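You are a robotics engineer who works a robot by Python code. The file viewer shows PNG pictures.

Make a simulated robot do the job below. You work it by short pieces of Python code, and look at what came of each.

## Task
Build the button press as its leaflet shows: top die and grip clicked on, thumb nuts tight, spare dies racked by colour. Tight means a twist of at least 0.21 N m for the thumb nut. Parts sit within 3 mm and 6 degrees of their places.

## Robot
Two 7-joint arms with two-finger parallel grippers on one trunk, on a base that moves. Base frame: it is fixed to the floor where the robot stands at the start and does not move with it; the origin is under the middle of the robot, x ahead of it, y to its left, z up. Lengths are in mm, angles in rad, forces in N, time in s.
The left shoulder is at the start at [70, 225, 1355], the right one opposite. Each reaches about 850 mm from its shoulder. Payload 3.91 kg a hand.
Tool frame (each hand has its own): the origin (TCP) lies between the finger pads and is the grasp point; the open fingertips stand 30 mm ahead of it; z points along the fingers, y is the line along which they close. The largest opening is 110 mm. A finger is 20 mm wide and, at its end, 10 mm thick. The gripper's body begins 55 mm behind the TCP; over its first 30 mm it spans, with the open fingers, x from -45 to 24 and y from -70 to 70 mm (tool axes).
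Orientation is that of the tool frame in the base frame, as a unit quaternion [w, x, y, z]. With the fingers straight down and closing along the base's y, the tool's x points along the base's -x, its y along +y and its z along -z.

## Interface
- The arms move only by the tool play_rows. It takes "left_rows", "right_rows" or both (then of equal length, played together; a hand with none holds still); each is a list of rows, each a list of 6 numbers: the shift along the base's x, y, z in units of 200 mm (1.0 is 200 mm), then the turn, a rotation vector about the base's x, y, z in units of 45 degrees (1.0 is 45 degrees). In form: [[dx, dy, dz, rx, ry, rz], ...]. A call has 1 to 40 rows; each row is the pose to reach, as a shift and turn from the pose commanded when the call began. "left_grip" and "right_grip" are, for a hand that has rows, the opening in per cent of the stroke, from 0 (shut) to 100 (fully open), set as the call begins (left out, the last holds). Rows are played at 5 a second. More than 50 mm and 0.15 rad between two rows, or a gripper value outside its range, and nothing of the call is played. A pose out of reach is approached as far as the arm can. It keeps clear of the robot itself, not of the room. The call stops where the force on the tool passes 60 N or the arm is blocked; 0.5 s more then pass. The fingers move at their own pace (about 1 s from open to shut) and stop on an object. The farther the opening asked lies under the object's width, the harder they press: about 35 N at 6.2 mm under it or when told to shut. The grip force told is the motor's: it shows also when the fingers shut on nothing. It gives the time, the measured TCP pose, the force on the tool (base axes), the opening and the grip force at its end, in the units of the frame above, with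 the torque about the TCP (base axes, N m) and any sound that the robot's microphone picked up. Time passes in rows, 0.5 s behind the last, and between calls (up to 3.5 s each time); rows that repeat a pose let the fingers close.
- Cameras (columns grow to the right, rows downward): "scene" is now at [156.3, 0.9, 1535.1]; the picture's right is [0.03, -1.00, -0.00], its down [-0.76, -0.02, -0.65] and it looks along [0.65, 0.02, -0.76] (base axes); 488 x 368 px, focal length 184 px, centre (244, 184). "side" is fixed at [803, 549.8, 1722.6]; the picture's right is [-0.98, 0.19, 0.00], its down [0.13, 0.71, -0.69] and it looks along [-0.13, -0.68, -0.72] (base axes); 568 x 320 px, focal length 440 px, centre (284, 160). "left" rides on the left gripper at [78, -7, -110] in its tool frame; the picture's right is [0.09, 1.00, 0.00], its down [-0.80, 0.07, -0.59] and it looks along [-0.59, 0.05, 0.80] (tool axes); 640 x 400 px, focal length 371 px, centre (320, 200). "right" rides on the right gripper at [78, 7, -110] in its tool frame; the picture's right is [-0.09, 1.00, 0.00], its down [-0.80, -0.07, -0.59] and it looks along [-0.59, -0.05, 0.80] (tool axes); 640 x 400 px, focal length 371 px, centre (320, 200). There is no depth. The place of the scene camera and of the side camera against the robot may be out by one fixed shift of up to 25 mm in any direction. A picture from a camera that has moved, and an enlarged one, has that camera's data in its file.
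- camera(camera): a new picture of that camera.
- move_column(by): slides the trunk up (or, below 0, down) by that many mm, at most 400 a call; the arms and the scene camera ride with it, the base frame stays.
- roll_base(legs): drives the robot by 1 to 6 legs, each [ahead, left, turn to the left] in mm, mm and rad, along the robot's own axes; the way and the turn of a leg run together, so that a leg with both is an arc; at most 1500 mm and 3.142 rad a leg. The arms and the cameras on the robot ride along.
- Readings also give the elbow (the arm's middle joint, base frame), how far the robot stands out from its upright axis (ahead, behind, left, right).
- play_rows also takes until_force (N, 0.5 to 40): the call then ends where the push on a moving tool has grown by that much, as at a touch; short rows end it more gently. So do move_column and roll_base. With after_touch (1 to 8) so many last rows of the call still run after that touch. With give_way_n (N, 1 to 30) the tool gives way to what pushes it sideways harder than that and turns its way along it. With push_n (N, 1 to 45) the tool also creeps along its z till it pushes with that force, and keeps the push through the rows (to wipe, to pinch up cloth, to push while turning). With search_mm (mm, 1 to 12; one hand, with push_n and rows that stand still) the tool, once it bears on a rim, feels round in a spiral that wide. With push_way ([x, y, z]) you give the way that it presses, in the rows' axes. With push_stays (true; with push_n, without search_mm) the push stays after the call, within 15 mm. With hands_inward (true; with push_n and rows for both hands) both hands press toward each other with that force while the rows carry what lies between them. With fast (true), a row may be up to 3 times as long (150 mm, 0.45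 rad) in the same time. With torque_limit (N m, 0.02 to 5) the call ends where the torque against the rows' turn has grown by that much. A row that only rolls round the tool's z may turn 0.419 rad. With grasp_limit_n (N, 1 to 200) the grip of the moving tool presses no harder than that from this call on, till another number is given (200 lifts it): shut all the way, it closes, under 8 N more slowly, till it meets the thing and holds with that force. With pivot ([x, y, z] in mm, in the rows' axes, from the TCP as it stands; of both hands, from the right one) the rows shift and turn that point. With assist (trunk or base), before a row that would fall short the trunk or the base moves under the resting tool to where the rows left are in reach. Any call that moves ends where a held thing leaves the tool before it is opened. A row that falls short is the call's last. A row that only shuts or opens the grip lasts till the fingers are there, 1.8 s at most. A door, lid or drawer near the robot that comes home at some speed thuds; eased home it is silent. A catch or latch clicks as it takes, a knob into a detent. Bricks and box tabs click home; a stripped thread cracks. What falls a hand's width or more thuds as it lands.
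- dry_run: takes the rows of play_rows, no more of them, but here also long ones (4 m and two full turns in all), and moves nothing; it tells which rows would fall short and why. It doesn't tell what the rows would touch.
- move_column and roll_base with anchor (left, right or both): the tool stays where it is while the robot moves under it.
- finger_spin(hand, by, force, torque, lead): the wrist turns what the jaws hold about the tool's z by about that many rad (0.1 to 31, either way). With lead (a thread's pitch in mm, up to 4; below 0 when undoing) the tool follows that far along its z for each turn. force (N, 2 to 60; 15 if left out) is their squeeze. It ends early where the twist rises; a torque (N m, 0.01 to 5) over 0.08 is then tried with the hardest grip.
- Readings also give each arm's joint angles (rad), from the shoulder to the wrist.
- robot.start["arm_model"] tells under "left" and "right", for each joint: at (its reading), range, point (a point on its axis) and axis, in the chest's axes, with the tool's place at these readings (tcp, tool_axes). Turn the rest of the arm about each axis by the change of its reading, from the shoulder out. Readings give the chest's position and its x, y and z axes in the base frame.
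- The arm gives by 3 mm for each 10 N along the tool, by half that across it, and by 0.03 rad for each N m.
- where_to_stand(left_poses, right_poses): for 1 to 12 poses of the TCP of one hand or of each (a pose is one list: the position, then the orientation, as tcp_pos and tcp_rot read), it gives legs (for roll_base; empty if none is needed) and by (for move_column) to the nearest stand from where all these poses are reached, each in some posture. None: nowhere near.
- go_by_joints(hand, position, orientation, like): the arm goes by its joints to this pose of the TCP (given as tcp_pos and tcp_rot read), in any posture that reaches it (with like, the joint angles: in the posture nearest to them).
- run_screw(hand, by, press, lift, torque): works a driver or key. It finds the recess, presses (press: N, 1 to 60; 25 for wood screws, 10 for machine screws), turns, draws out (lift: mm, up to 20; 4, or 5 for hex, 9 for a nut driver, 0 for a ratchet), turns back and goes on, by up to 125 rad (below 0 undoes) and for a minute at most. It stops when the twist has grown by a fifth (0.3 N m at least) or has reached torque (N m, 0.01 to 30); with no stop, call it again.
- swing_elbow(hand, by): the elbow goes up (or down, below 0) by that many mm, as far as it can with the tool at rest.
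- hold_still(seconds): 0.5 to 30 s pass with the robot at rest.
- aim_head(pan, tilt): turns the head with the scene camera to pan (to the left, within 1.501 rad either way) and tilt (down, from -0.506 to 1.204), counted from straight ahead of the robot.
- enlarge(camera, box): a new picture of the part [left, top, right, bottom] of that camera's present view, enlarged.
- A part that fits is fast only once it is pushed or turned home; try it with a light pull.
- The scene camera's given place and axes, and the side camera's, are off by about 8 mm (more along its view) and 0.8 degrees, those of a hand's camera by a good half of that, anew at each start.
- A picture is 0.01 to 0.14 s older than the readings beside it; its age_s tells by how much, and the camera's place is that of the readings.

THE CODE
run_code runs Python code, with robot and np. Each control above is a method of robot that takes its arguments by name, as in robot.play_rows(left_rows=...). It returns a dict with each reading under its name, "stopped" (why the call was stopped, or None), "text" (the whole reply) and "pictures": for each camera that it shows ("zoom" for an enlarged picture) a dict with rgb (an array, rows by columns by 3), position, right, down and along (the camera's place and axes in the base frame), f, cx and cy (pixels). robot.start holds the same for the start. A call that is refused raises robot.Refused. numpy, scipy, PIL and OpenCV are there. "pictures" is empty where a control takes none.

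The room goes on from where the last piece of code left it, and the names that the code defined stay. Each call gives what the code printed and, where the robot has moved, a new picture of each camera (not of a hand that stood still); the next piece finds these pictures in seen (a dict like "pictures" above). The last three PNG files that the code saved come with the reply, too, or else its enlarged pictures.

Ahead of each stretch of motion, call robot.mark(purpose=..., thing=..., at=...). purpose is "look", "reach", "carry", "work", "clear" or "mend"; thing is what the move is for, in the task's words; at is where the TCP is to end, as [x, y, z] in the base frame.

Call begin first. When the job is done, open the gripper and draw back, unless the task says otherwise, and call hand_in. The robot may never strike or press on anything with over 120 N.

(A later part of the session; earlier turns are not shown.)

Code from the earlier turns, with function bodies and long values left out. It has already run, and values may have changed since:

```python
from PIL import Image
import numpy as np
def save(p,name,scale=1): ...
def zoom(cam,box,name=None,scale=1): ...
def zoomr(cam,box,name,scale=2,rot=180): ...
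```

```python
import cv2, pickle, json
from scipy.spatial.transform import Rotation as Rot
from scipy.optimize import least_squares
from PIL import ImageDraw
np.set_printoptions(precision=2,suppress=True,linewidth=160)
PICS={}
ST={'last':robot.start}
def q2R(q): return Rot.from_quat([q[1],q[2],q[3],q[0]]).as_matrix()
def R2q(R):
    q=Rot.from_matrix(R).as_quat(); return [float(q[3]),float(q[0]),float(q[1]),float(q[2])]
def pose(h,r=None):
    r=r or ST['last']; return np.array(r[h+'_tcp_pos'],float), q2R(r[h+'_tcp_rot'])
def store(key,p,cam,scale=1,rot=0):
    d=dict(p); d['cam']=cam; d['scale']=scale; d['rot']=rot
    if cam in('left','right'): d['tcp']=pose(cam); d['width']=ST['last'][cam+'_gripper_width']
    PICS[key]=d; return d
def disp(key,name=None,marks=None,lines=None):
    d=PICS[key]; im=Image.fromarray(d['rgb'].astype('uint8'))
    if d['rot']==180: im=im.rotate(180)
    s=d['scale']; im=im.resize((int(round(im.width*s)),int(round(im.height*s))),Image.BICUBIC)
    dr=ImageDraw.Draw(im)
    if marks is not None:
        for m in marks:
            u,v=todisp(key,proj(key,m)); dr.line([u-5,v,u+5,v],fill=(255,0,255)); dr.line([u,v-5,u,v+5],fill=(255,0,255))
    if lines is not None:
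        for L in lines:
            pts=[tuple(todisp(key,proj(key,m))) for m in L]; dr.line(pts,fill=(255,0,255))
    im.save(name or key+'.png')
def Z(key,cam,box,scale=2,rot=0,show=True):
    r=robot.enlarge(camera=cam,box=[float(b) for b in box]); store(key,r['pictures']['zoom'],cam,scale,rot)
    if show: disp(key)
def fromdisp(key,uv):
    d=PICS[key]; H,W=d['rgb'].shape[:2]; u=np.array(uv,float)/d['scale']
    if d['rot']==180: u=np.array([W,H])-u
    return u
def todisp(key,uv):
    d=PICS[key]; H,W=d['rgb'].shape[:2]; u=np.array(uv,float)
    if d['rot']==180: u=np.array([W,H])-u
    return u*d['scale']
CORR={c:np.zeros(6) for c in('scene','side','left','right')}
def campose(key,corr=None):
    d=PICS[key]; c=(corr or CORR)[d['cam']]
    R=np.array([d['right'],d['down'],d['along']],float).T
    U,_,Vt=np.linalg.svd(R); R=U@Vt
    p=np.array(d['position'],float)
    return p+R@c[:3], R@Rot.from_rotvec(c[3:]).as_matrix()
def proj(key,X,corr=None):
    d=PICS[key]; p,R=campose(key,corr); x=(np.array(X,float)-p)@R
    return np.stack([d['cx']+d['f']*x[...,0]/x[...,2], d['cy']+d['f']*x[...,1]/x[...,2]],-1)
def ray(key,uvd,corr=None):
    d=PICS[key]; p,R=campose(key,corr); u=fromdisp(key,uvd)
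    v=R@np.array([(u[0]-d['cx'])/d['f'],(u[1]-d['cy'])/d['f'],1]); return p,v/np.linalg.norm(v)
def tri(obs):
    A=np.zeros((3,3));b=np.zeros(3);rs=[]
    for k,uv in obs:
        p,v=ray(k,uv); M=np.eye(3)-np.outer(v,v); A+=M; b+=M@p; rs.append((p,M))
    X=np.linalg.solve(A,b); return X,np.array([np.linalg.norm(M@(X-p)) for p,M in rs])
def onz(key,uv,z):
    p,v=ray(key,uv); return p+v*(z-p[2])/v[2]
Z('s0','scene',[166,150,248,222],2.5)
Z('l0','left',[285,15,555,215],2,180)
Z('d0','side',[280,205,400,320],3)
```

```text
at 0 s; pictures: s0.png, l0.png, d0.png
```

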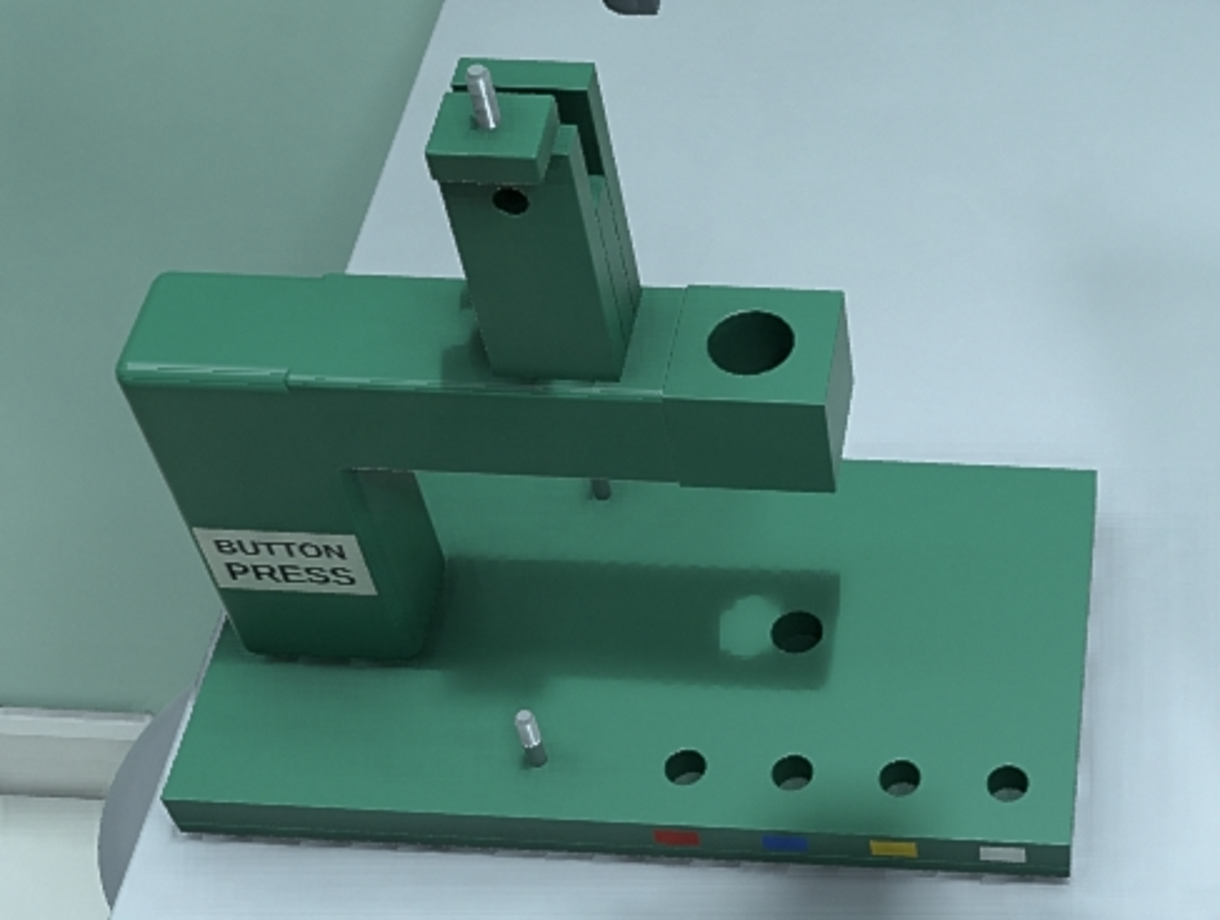

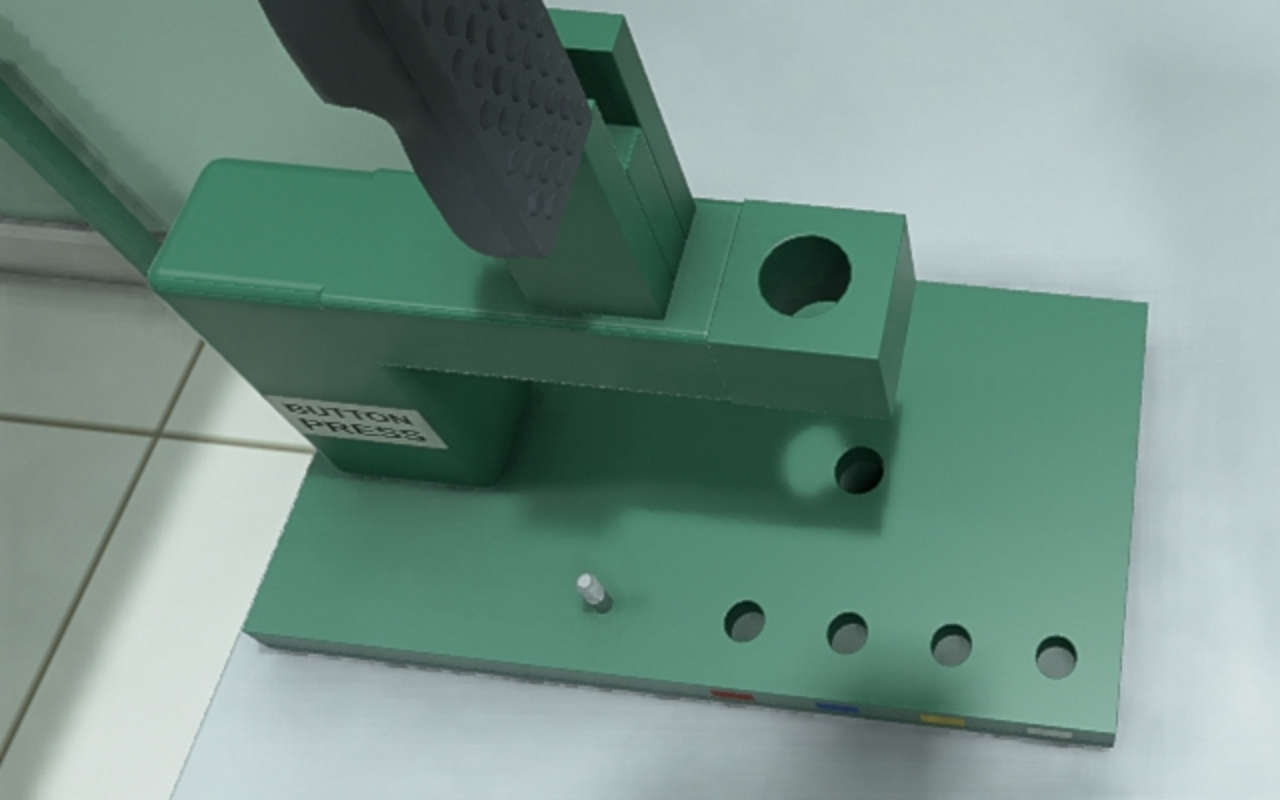

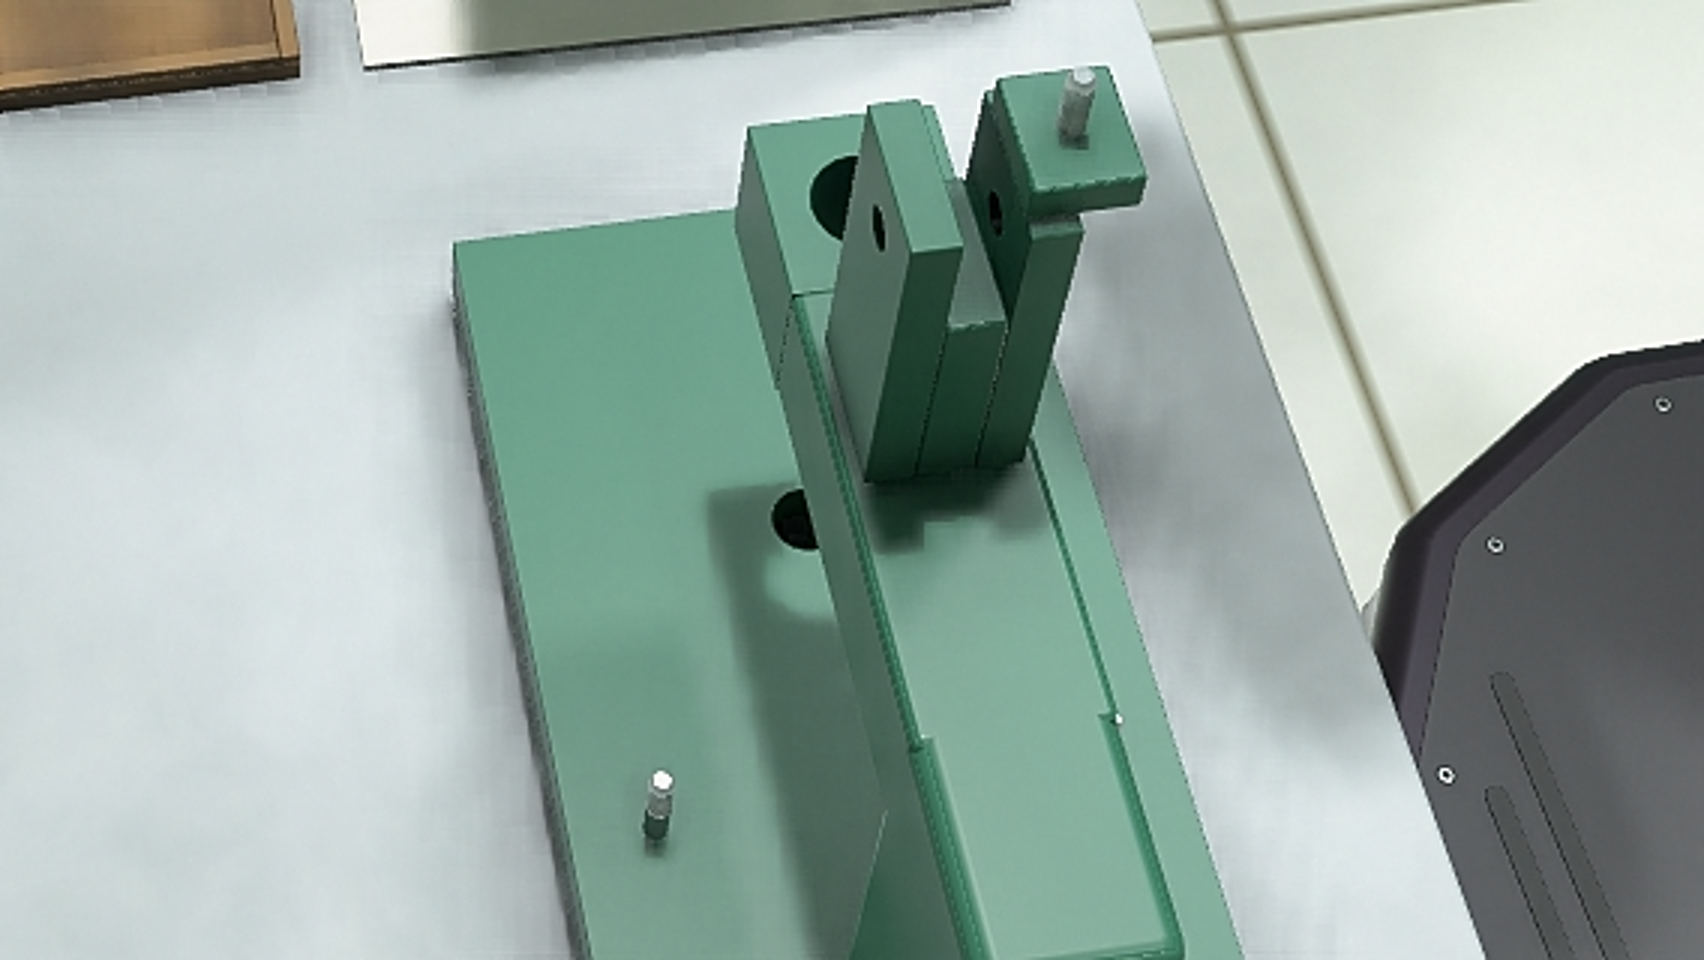

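```python
OBS={
'baseFR':[('s0',(1071,843)),('l0',(1116,732))],
'baseBR':[('s0',(1097,471)),('l0',(1148,303)),('d0',(454,243))],
'baseFL':[('s0',(163,799)),('l0',(243,630))],
'hole':[('s0',(797,631.5)),('l0',(859,470))],
'armhole':[('s0',(751,342)),('l0',(805,276))],
'armBR':[('s0',(844,291.5)),('l0',(905,214)),('d0',(748,127))],
'armFR':[('s0',(825,404)),('l0',(878,359))],
'armFRlow':[('s0',(835,492)),('l0',(890,419))],
'armBL':[('s0',(687,285)),('l0',(744,200)),('d0',(792,295))],
'rack0':[('s0',(685,767)),('l0',(744.5,621))],
'rack1':[('s0',(792,772.5)),('l0',(847.5,633))],
'rack2':[('s0',(899.5,777.5)),('l0',(951.5,645))],
'rack3':[('s0',(1007.5,783)),('l0',(1056.5,657.5))],
'studF':[('s0',(525,716)),('l0',(586,581))],
'studT':[('s0',(476,71)),('d0',(1083,76))],
'forkBR':[('s0',(594,63)),('l0',(623,14)),('d0',(868,105))],
'forkBL':[('s0',(460,58)),('d0',(911,253))],
}
for k,o in OBS.items():
    X,e=tri(o); print(k,X,e)
for k in PICS: print(k,PICS[k]['position'],PICS[k]['f'])
```

```text
baseFR [526.89  15.18 903.91] [2.15 2.15]
baseBR [677.04   9.93 898.91] [3.84 5.78 5.74]
baseFL [538.15 298.39 889.28] [8.79 8.79]
hole [595.14 103.89 914.97] [4.46 4.46]
armhole [ 586.17  101.02 1062.45] [5. 5.]
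armBR [ 626.02   81.65 1037.79] [5.78 6.86 4.35]
armFR [ 567.74   80.11 1059.37] [3.97 3.97]
armFRlow [ 570.34   81.07 1018.6 ] [3.92 3.92]
armBL [ 627.58  126.51 1036.67] [7.3  7.77 4.46]
rack0 [548.77 133.91 904.86] [5.58 5.58]
rack1 [547.31 100.71 906.48] [4.7 4.7]
rack2 [546.08  67.73 907.81] [3.77 3.77]
rack3 [545.12  34.93 908.14] [2.8 2.8]
studF [550.93 179.78 926.58] [6.79 6.79]
studT [ 592.14  162.25 1155.47] [2.36 2.36]
forkBR [ 623.01  139.01 1122.69] [8.43 8.95 3.8 ]
forkBL [ 627.83  178.59 1128.97] [2.8 2.8]
s0 [ 156.3    0.9 1535.1] 938.1
l0 [ 424.9   25.9 1372.4] 742.7
d0 [ 803.   549.8 1722.6] 1223.2
at 0 s; pictures: none, as the robot has not moved
```

```python
store('S',robot.start['pictures']['scene'],'scene',3); store('D',robot.start['pictures']['side'],'side',3)
store('L',robot.start['pictures']['left'],'left',2,180); store('R',robot.start['pictures']['right'],'right',2,180)
disp('D')
Z('s1','scene',[255,118,350,165],2.5)
Z('l1','left',[0,135,260,285],2.2,180)
```

```text
at 0 s; pictures: D.png, s1.png, l1.png
```

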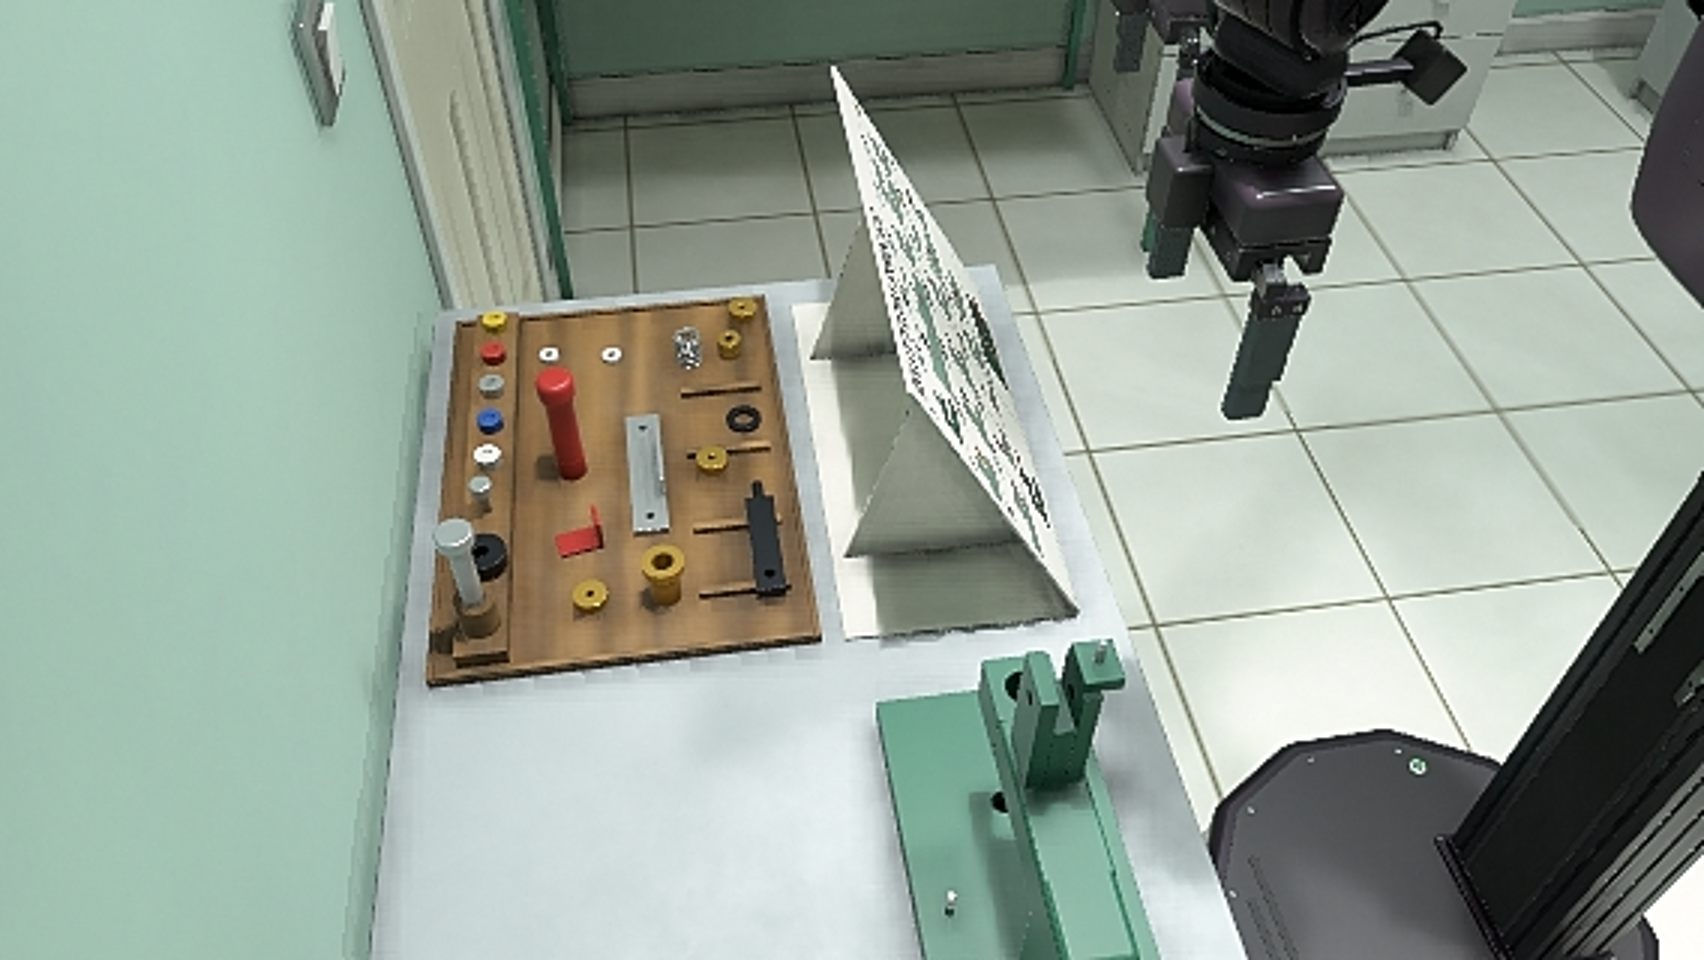

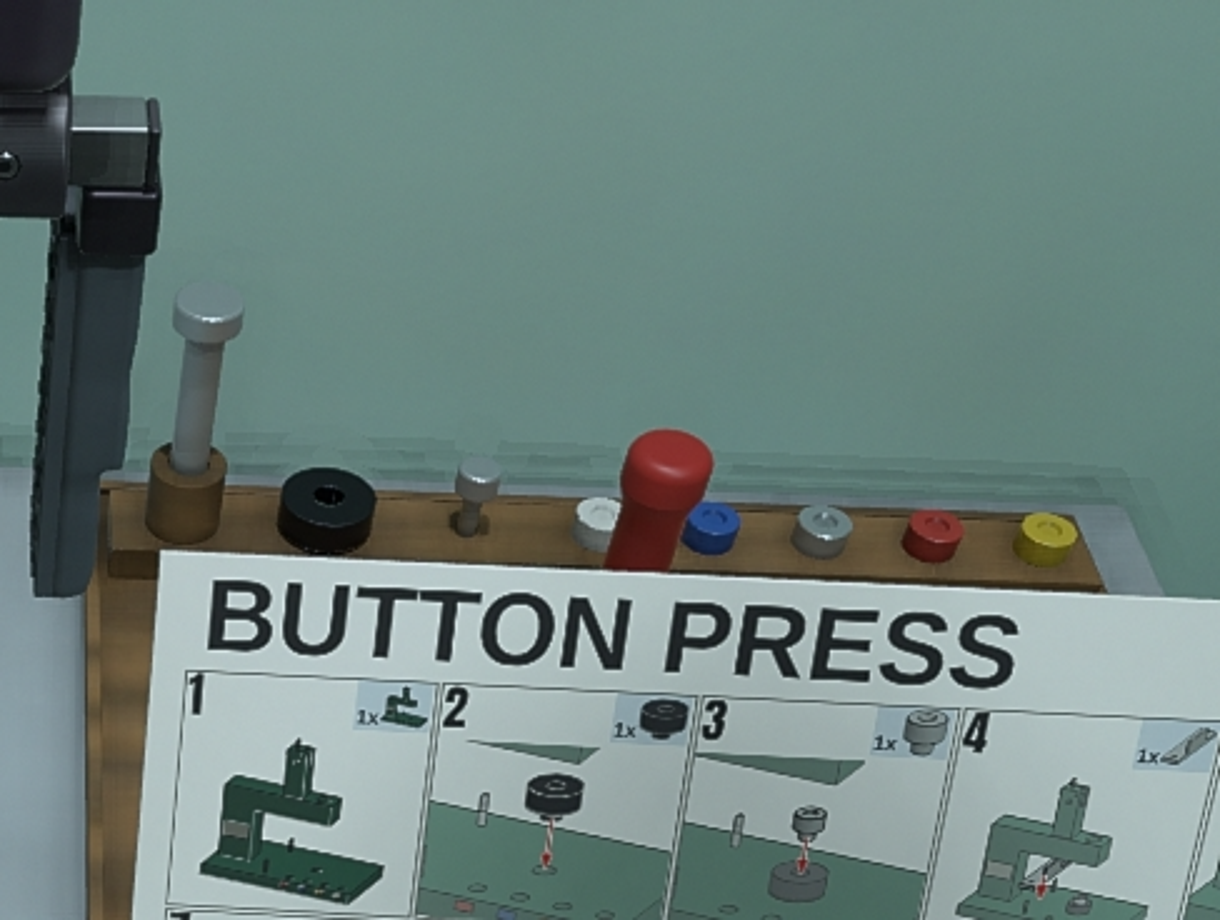

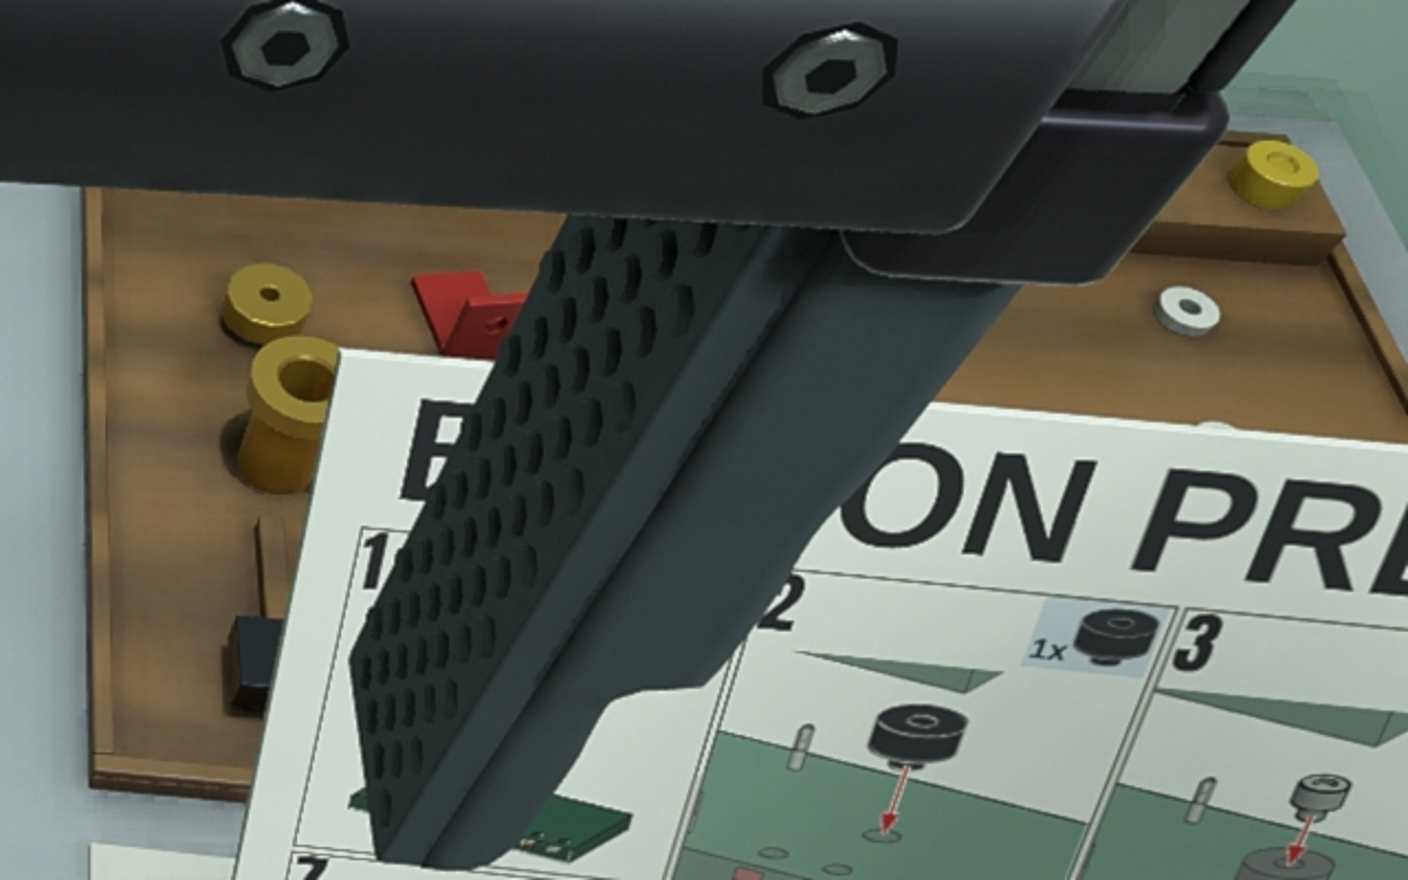

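```python
Z('d1','side',[140,160,276,232],2.6)
Z('d2','side',[140,94,270,168],2.6)
Z('s2','scene',[190,80,290,160],2.5)
O2={'ramtop':[('s1',(209,302)),('D',(453,533))],
'holdertop':[('s1',(328,496)),('D',(484,550))],
'yellow':[('s1',(1048,526)),('D',(494,318)),('l1',(1283,161))],
'griptop':[('s1',(667,455)),('D',(555,378))],
'leafTL':[('s1',(161,550)),('D',(910,393)),('l1',(340,349))],
'leafTR':[('S',(397*3,154*3)),('D',(832,66))],
'nut1':[('D',(590,592)),('l1',(269,293))],
'washer1':[('D',(549,353)),('l1',(1190,305))],
'trayFL':[('D',(821,635)),('l1',(90,775))],
}
for k,o in O2.items():
    X,e=tri(o); print(k,X,e)
for n,uv in dict(tBR=(440,310),tFR=(995,265),tB=(372,950),tF=(1245,955),leafFL=(1079,610),leafBL=(847,638),leafBR=(793,305),trayBL=(428,686),trayFR=(765,297)).items(): print(n,onz('D',uv,885))
```

```text
ramtop [ 965.26 -111.65 1014.  ] [3.86 3.86]
holdertop [ 960.92 -171.01  925.92] [4.34 4.34]
yellow [ 953.51 -464.37  916.18] [ 2.55 10.56 13.03]
griptop [ 889.76 -278.21 1001.84] [4.34 4.34]
leafTL [ 645.04  -62.25 1138.49] [4.6  5.14 9.01]
leafTR [ 626.08 -475.1  1147.95] [0.62 0.62]
nut1 [ 880.89 -131.34  896.29] [9.49 9.49]
washer1 [ 905.94 -430.38  893.15] [11.22 11.22]
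trayFL [705.75 -68.63 883.  ] [7. 7.]
tBR [1015.6  -544.04  885.  ]
tFR [ 450.38 -512.02  885.  ]
tB [1042.35  123.8   885.  ]
tF [481.69 233.49 885.  ]
leafFL [501.94 -60.29 885.  ]
leafBL [690.01 -67.56 885.  ]
leafBR [ 667.06 -486.05  885.  ]
trayBL [1012.95  -82.45  885.  ]
trayFR [ 692.91 -504.    885.  ]
at 0 s; pictures: d1.png, d2.png, s2.png
```

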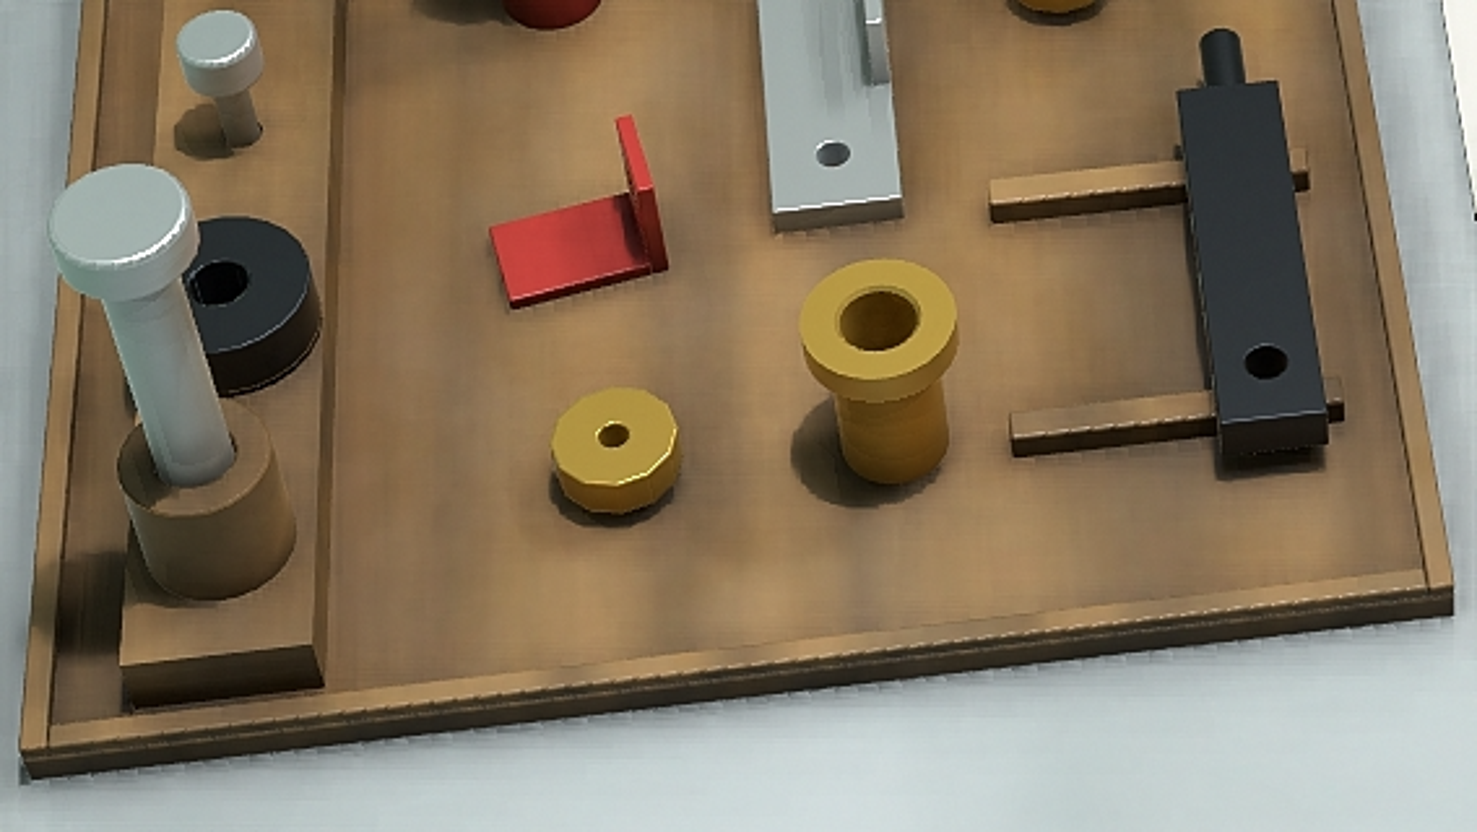

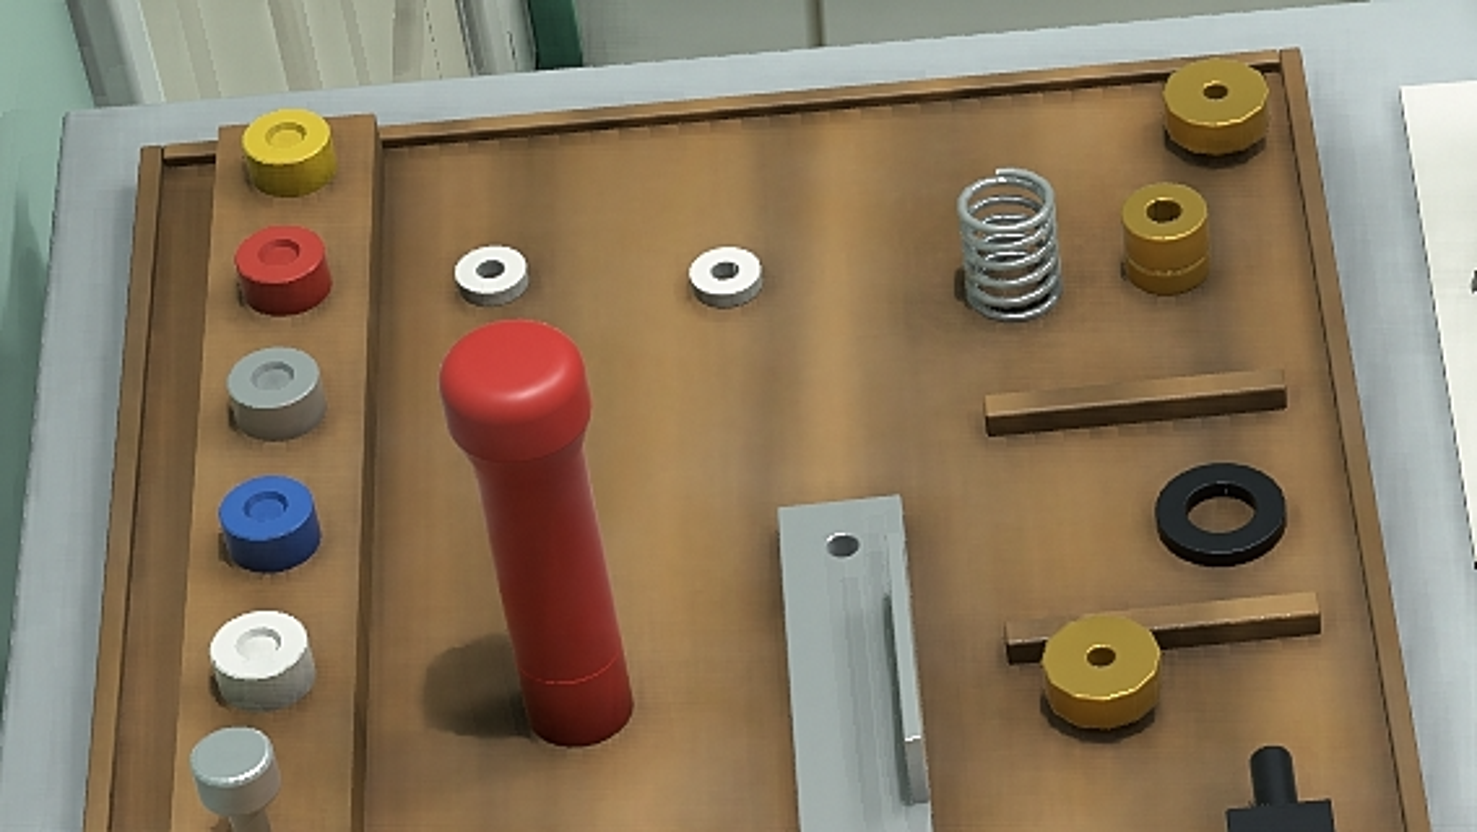

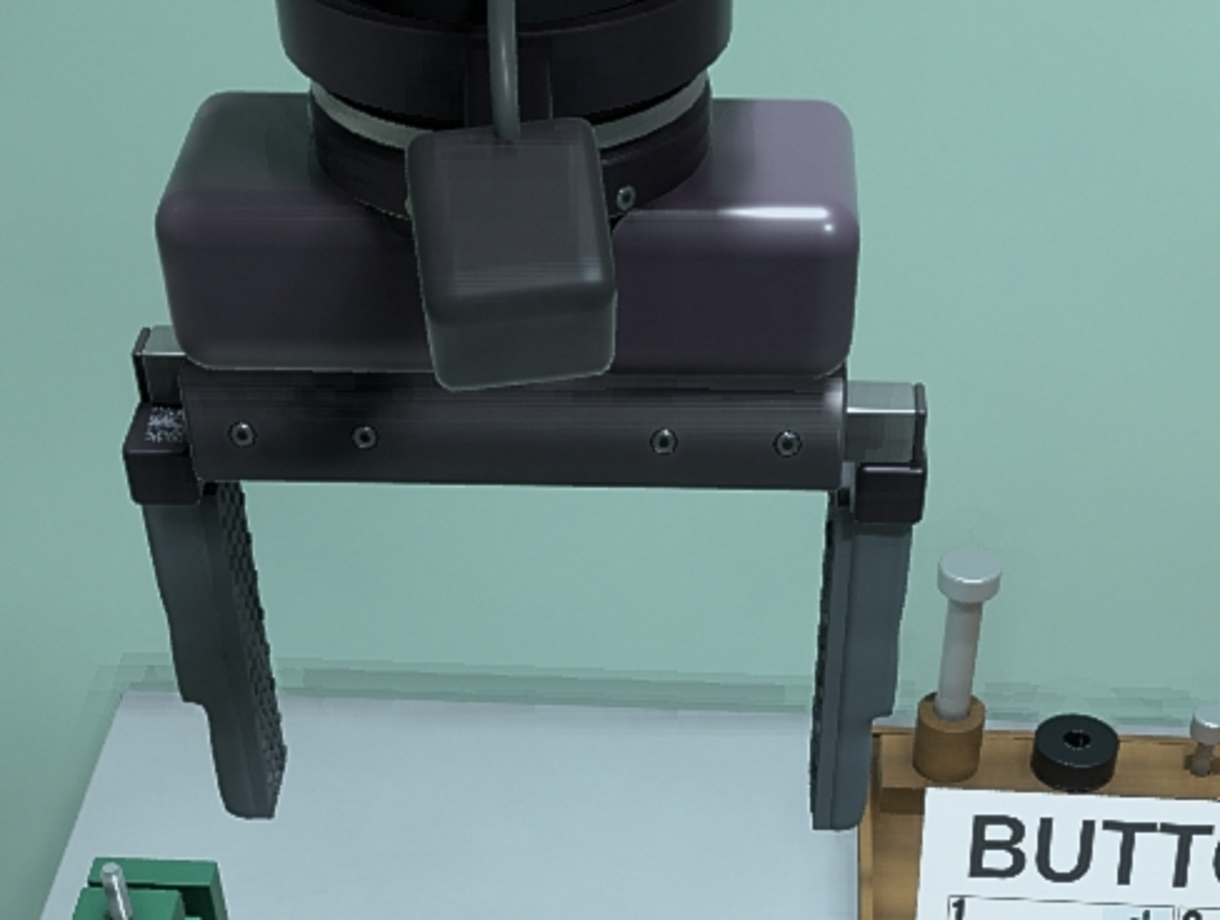

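```python
Z('s3','scene',[150,200,400,368],2.5)
Z('d3','side',[380,200,568,320],2.5)
```

```text
at 0 s; pictures: s3.png, d3.png
```

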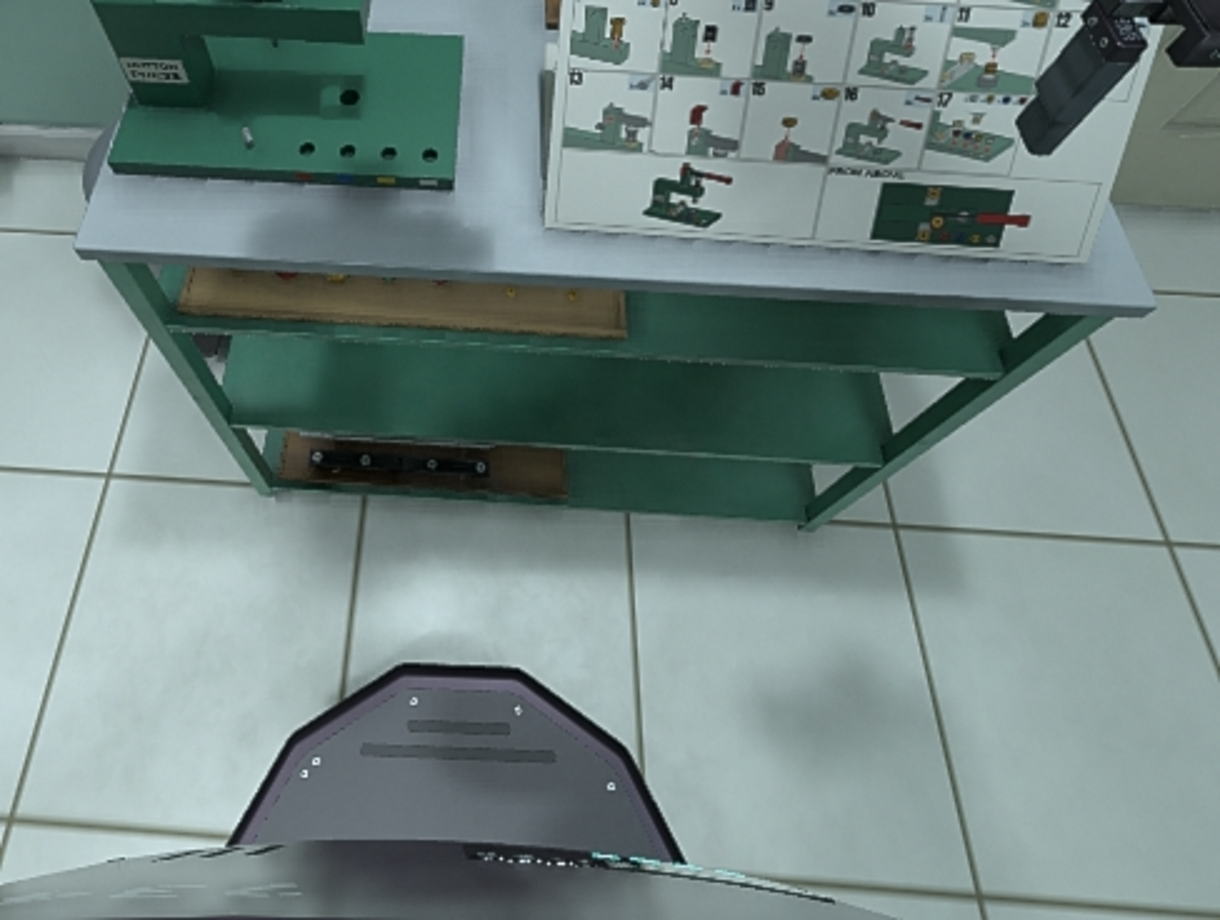

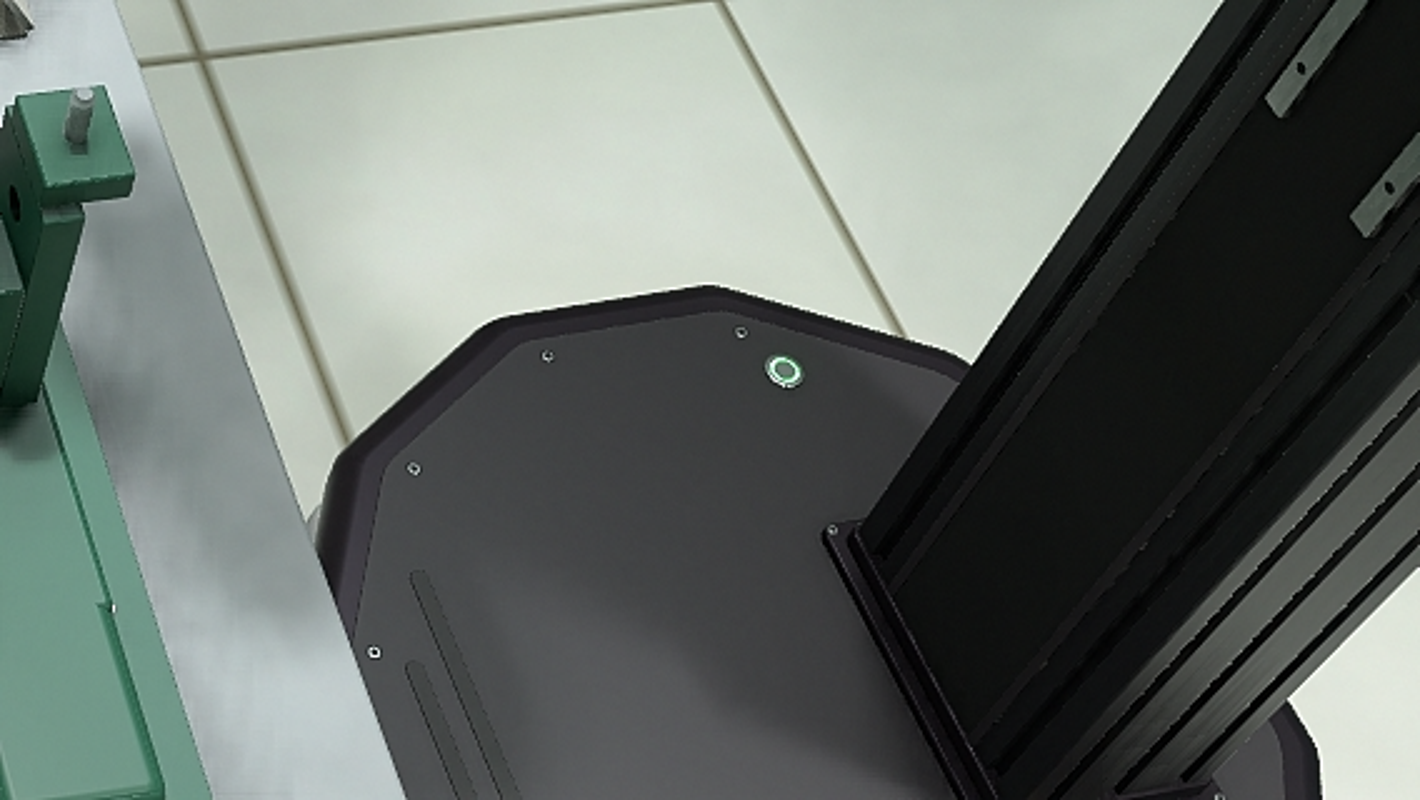

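```python
print('screw',tri([('s3',(518,709)),('d3',(374,653))]),tri([('s3',(611,786)),('d3',(414,469))]))
for z in (250,300): print('basefront',onz('s3',(402,663),z),onz('s3',(520,668),z))
print('legs',onz('s3',(268,495),0),onz('s3',(806,531),0))
print('table',onz('s3',(76,248),885),onz('s3',(1156,306),885))
AM=robot.start['arm_model']
def fk(h,q,full=False):
    m=AM[h]; R=np.eye(3); t=np.zeros(3); pts=[];axs=[]
    for i in range(7):
        p=R@np.array(m['point'][i])+t; a=R@np.array(m['axis'][i]); a/=np.linalg.norm(a)
        pts.append(p); axs.append(a)
        Ri=Rot.from_rotvec(a*(q[i]-m['at'][i])).as_matrix()
        R=Ri@R; t=Ri@(t-p)+p
    P=R@np.array(m['tcp'])+t; Rt=R@np.array(m['tool_axes']).T
    return (P,Rt,np.array(pts),np.array(axs)) if full else (P,Rt)
for h in('left','right'):
    P,R,pts,ax=fk(h,np.zeros(7),True); print(h,P,'\n',R,'\n',pts,'\n',ax)
```

```text
screw (array([225.02, -66.99, 266.45]), array([6.87, 6.87])) (array([ 161.82, -166.19,  265.46]), array([6.32, 6.32]))
basefront [259.91  72.7  250.  ] [259.52 -65.3  250.  ]
basefront [255.87  69.91 300.  ] [255.5  -62.73 300.  ]
legs [485.9  310.11   0.  ] [ 462.41 -513.45    0.  ]
table [465.75 312.17 885.  ] [ 444.41 -511.39  885.  ]
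left [  68.05  225.84 -849.87] 
 [[-1. -0.  0.]
 [-0.  1. -0.]
 [-0. -0. -1.]] 
 [[  64.8   157.      0.2 ]
 [  64.8   227.      0.1 ]
 [  65.16  226.86  -89.95]
 [  85.98  226.57 -299.82]
 [  67.08  226.21 -584.85]
 [  67.37  226.13 -659.87]
 [  67.56  226.06 -714.87]] 
 [[ 0. -1.  0.]
 [ 1.  0.  0.]
 [-0.  0.  1.]
 [ 0. -1.  0.]
 [ 1.  0.  0.]
 [ 0. -1.  0.]
 [-0.  0.  1.]]
right [  67.99 -224.24 -849.25] 
 [[-1.  0.  0.]
 [ 0.  1. -0.]
 [-0. -0. -1.]] 
 [[  64.8  -153.      0.7 ]
 [  64.8  -223.      0.8 ]
 [  65.21 -223.09  -89.18]
 [  85.9  -223.43 -299.15]
 [  66.93 -223.84 -584.25]
 [  67.25 -223.89 -659.25]
 [  67.5  -224.05 -714.25]] 
 [[ 0. -1.  0.]
 [-1.  0. -0.]
 [ 0. -0. -1.]
 [-0. -1.  0.]
 [-1.  0. -0.]
 [-0. -1.  0.]
 [ 0. -0. -1.]]
at 0 s; pictures: none, as the robot has not moved
```

```python
Z('d4','side',[365,0,505,145],3)
Z('s4','scene',[350,70,488,230],2.5)
Z('s5','scene',[170,0,300,110],2.5)
```

```text
at 0 s; pictures: d4.png, s4.png, s5.png
```

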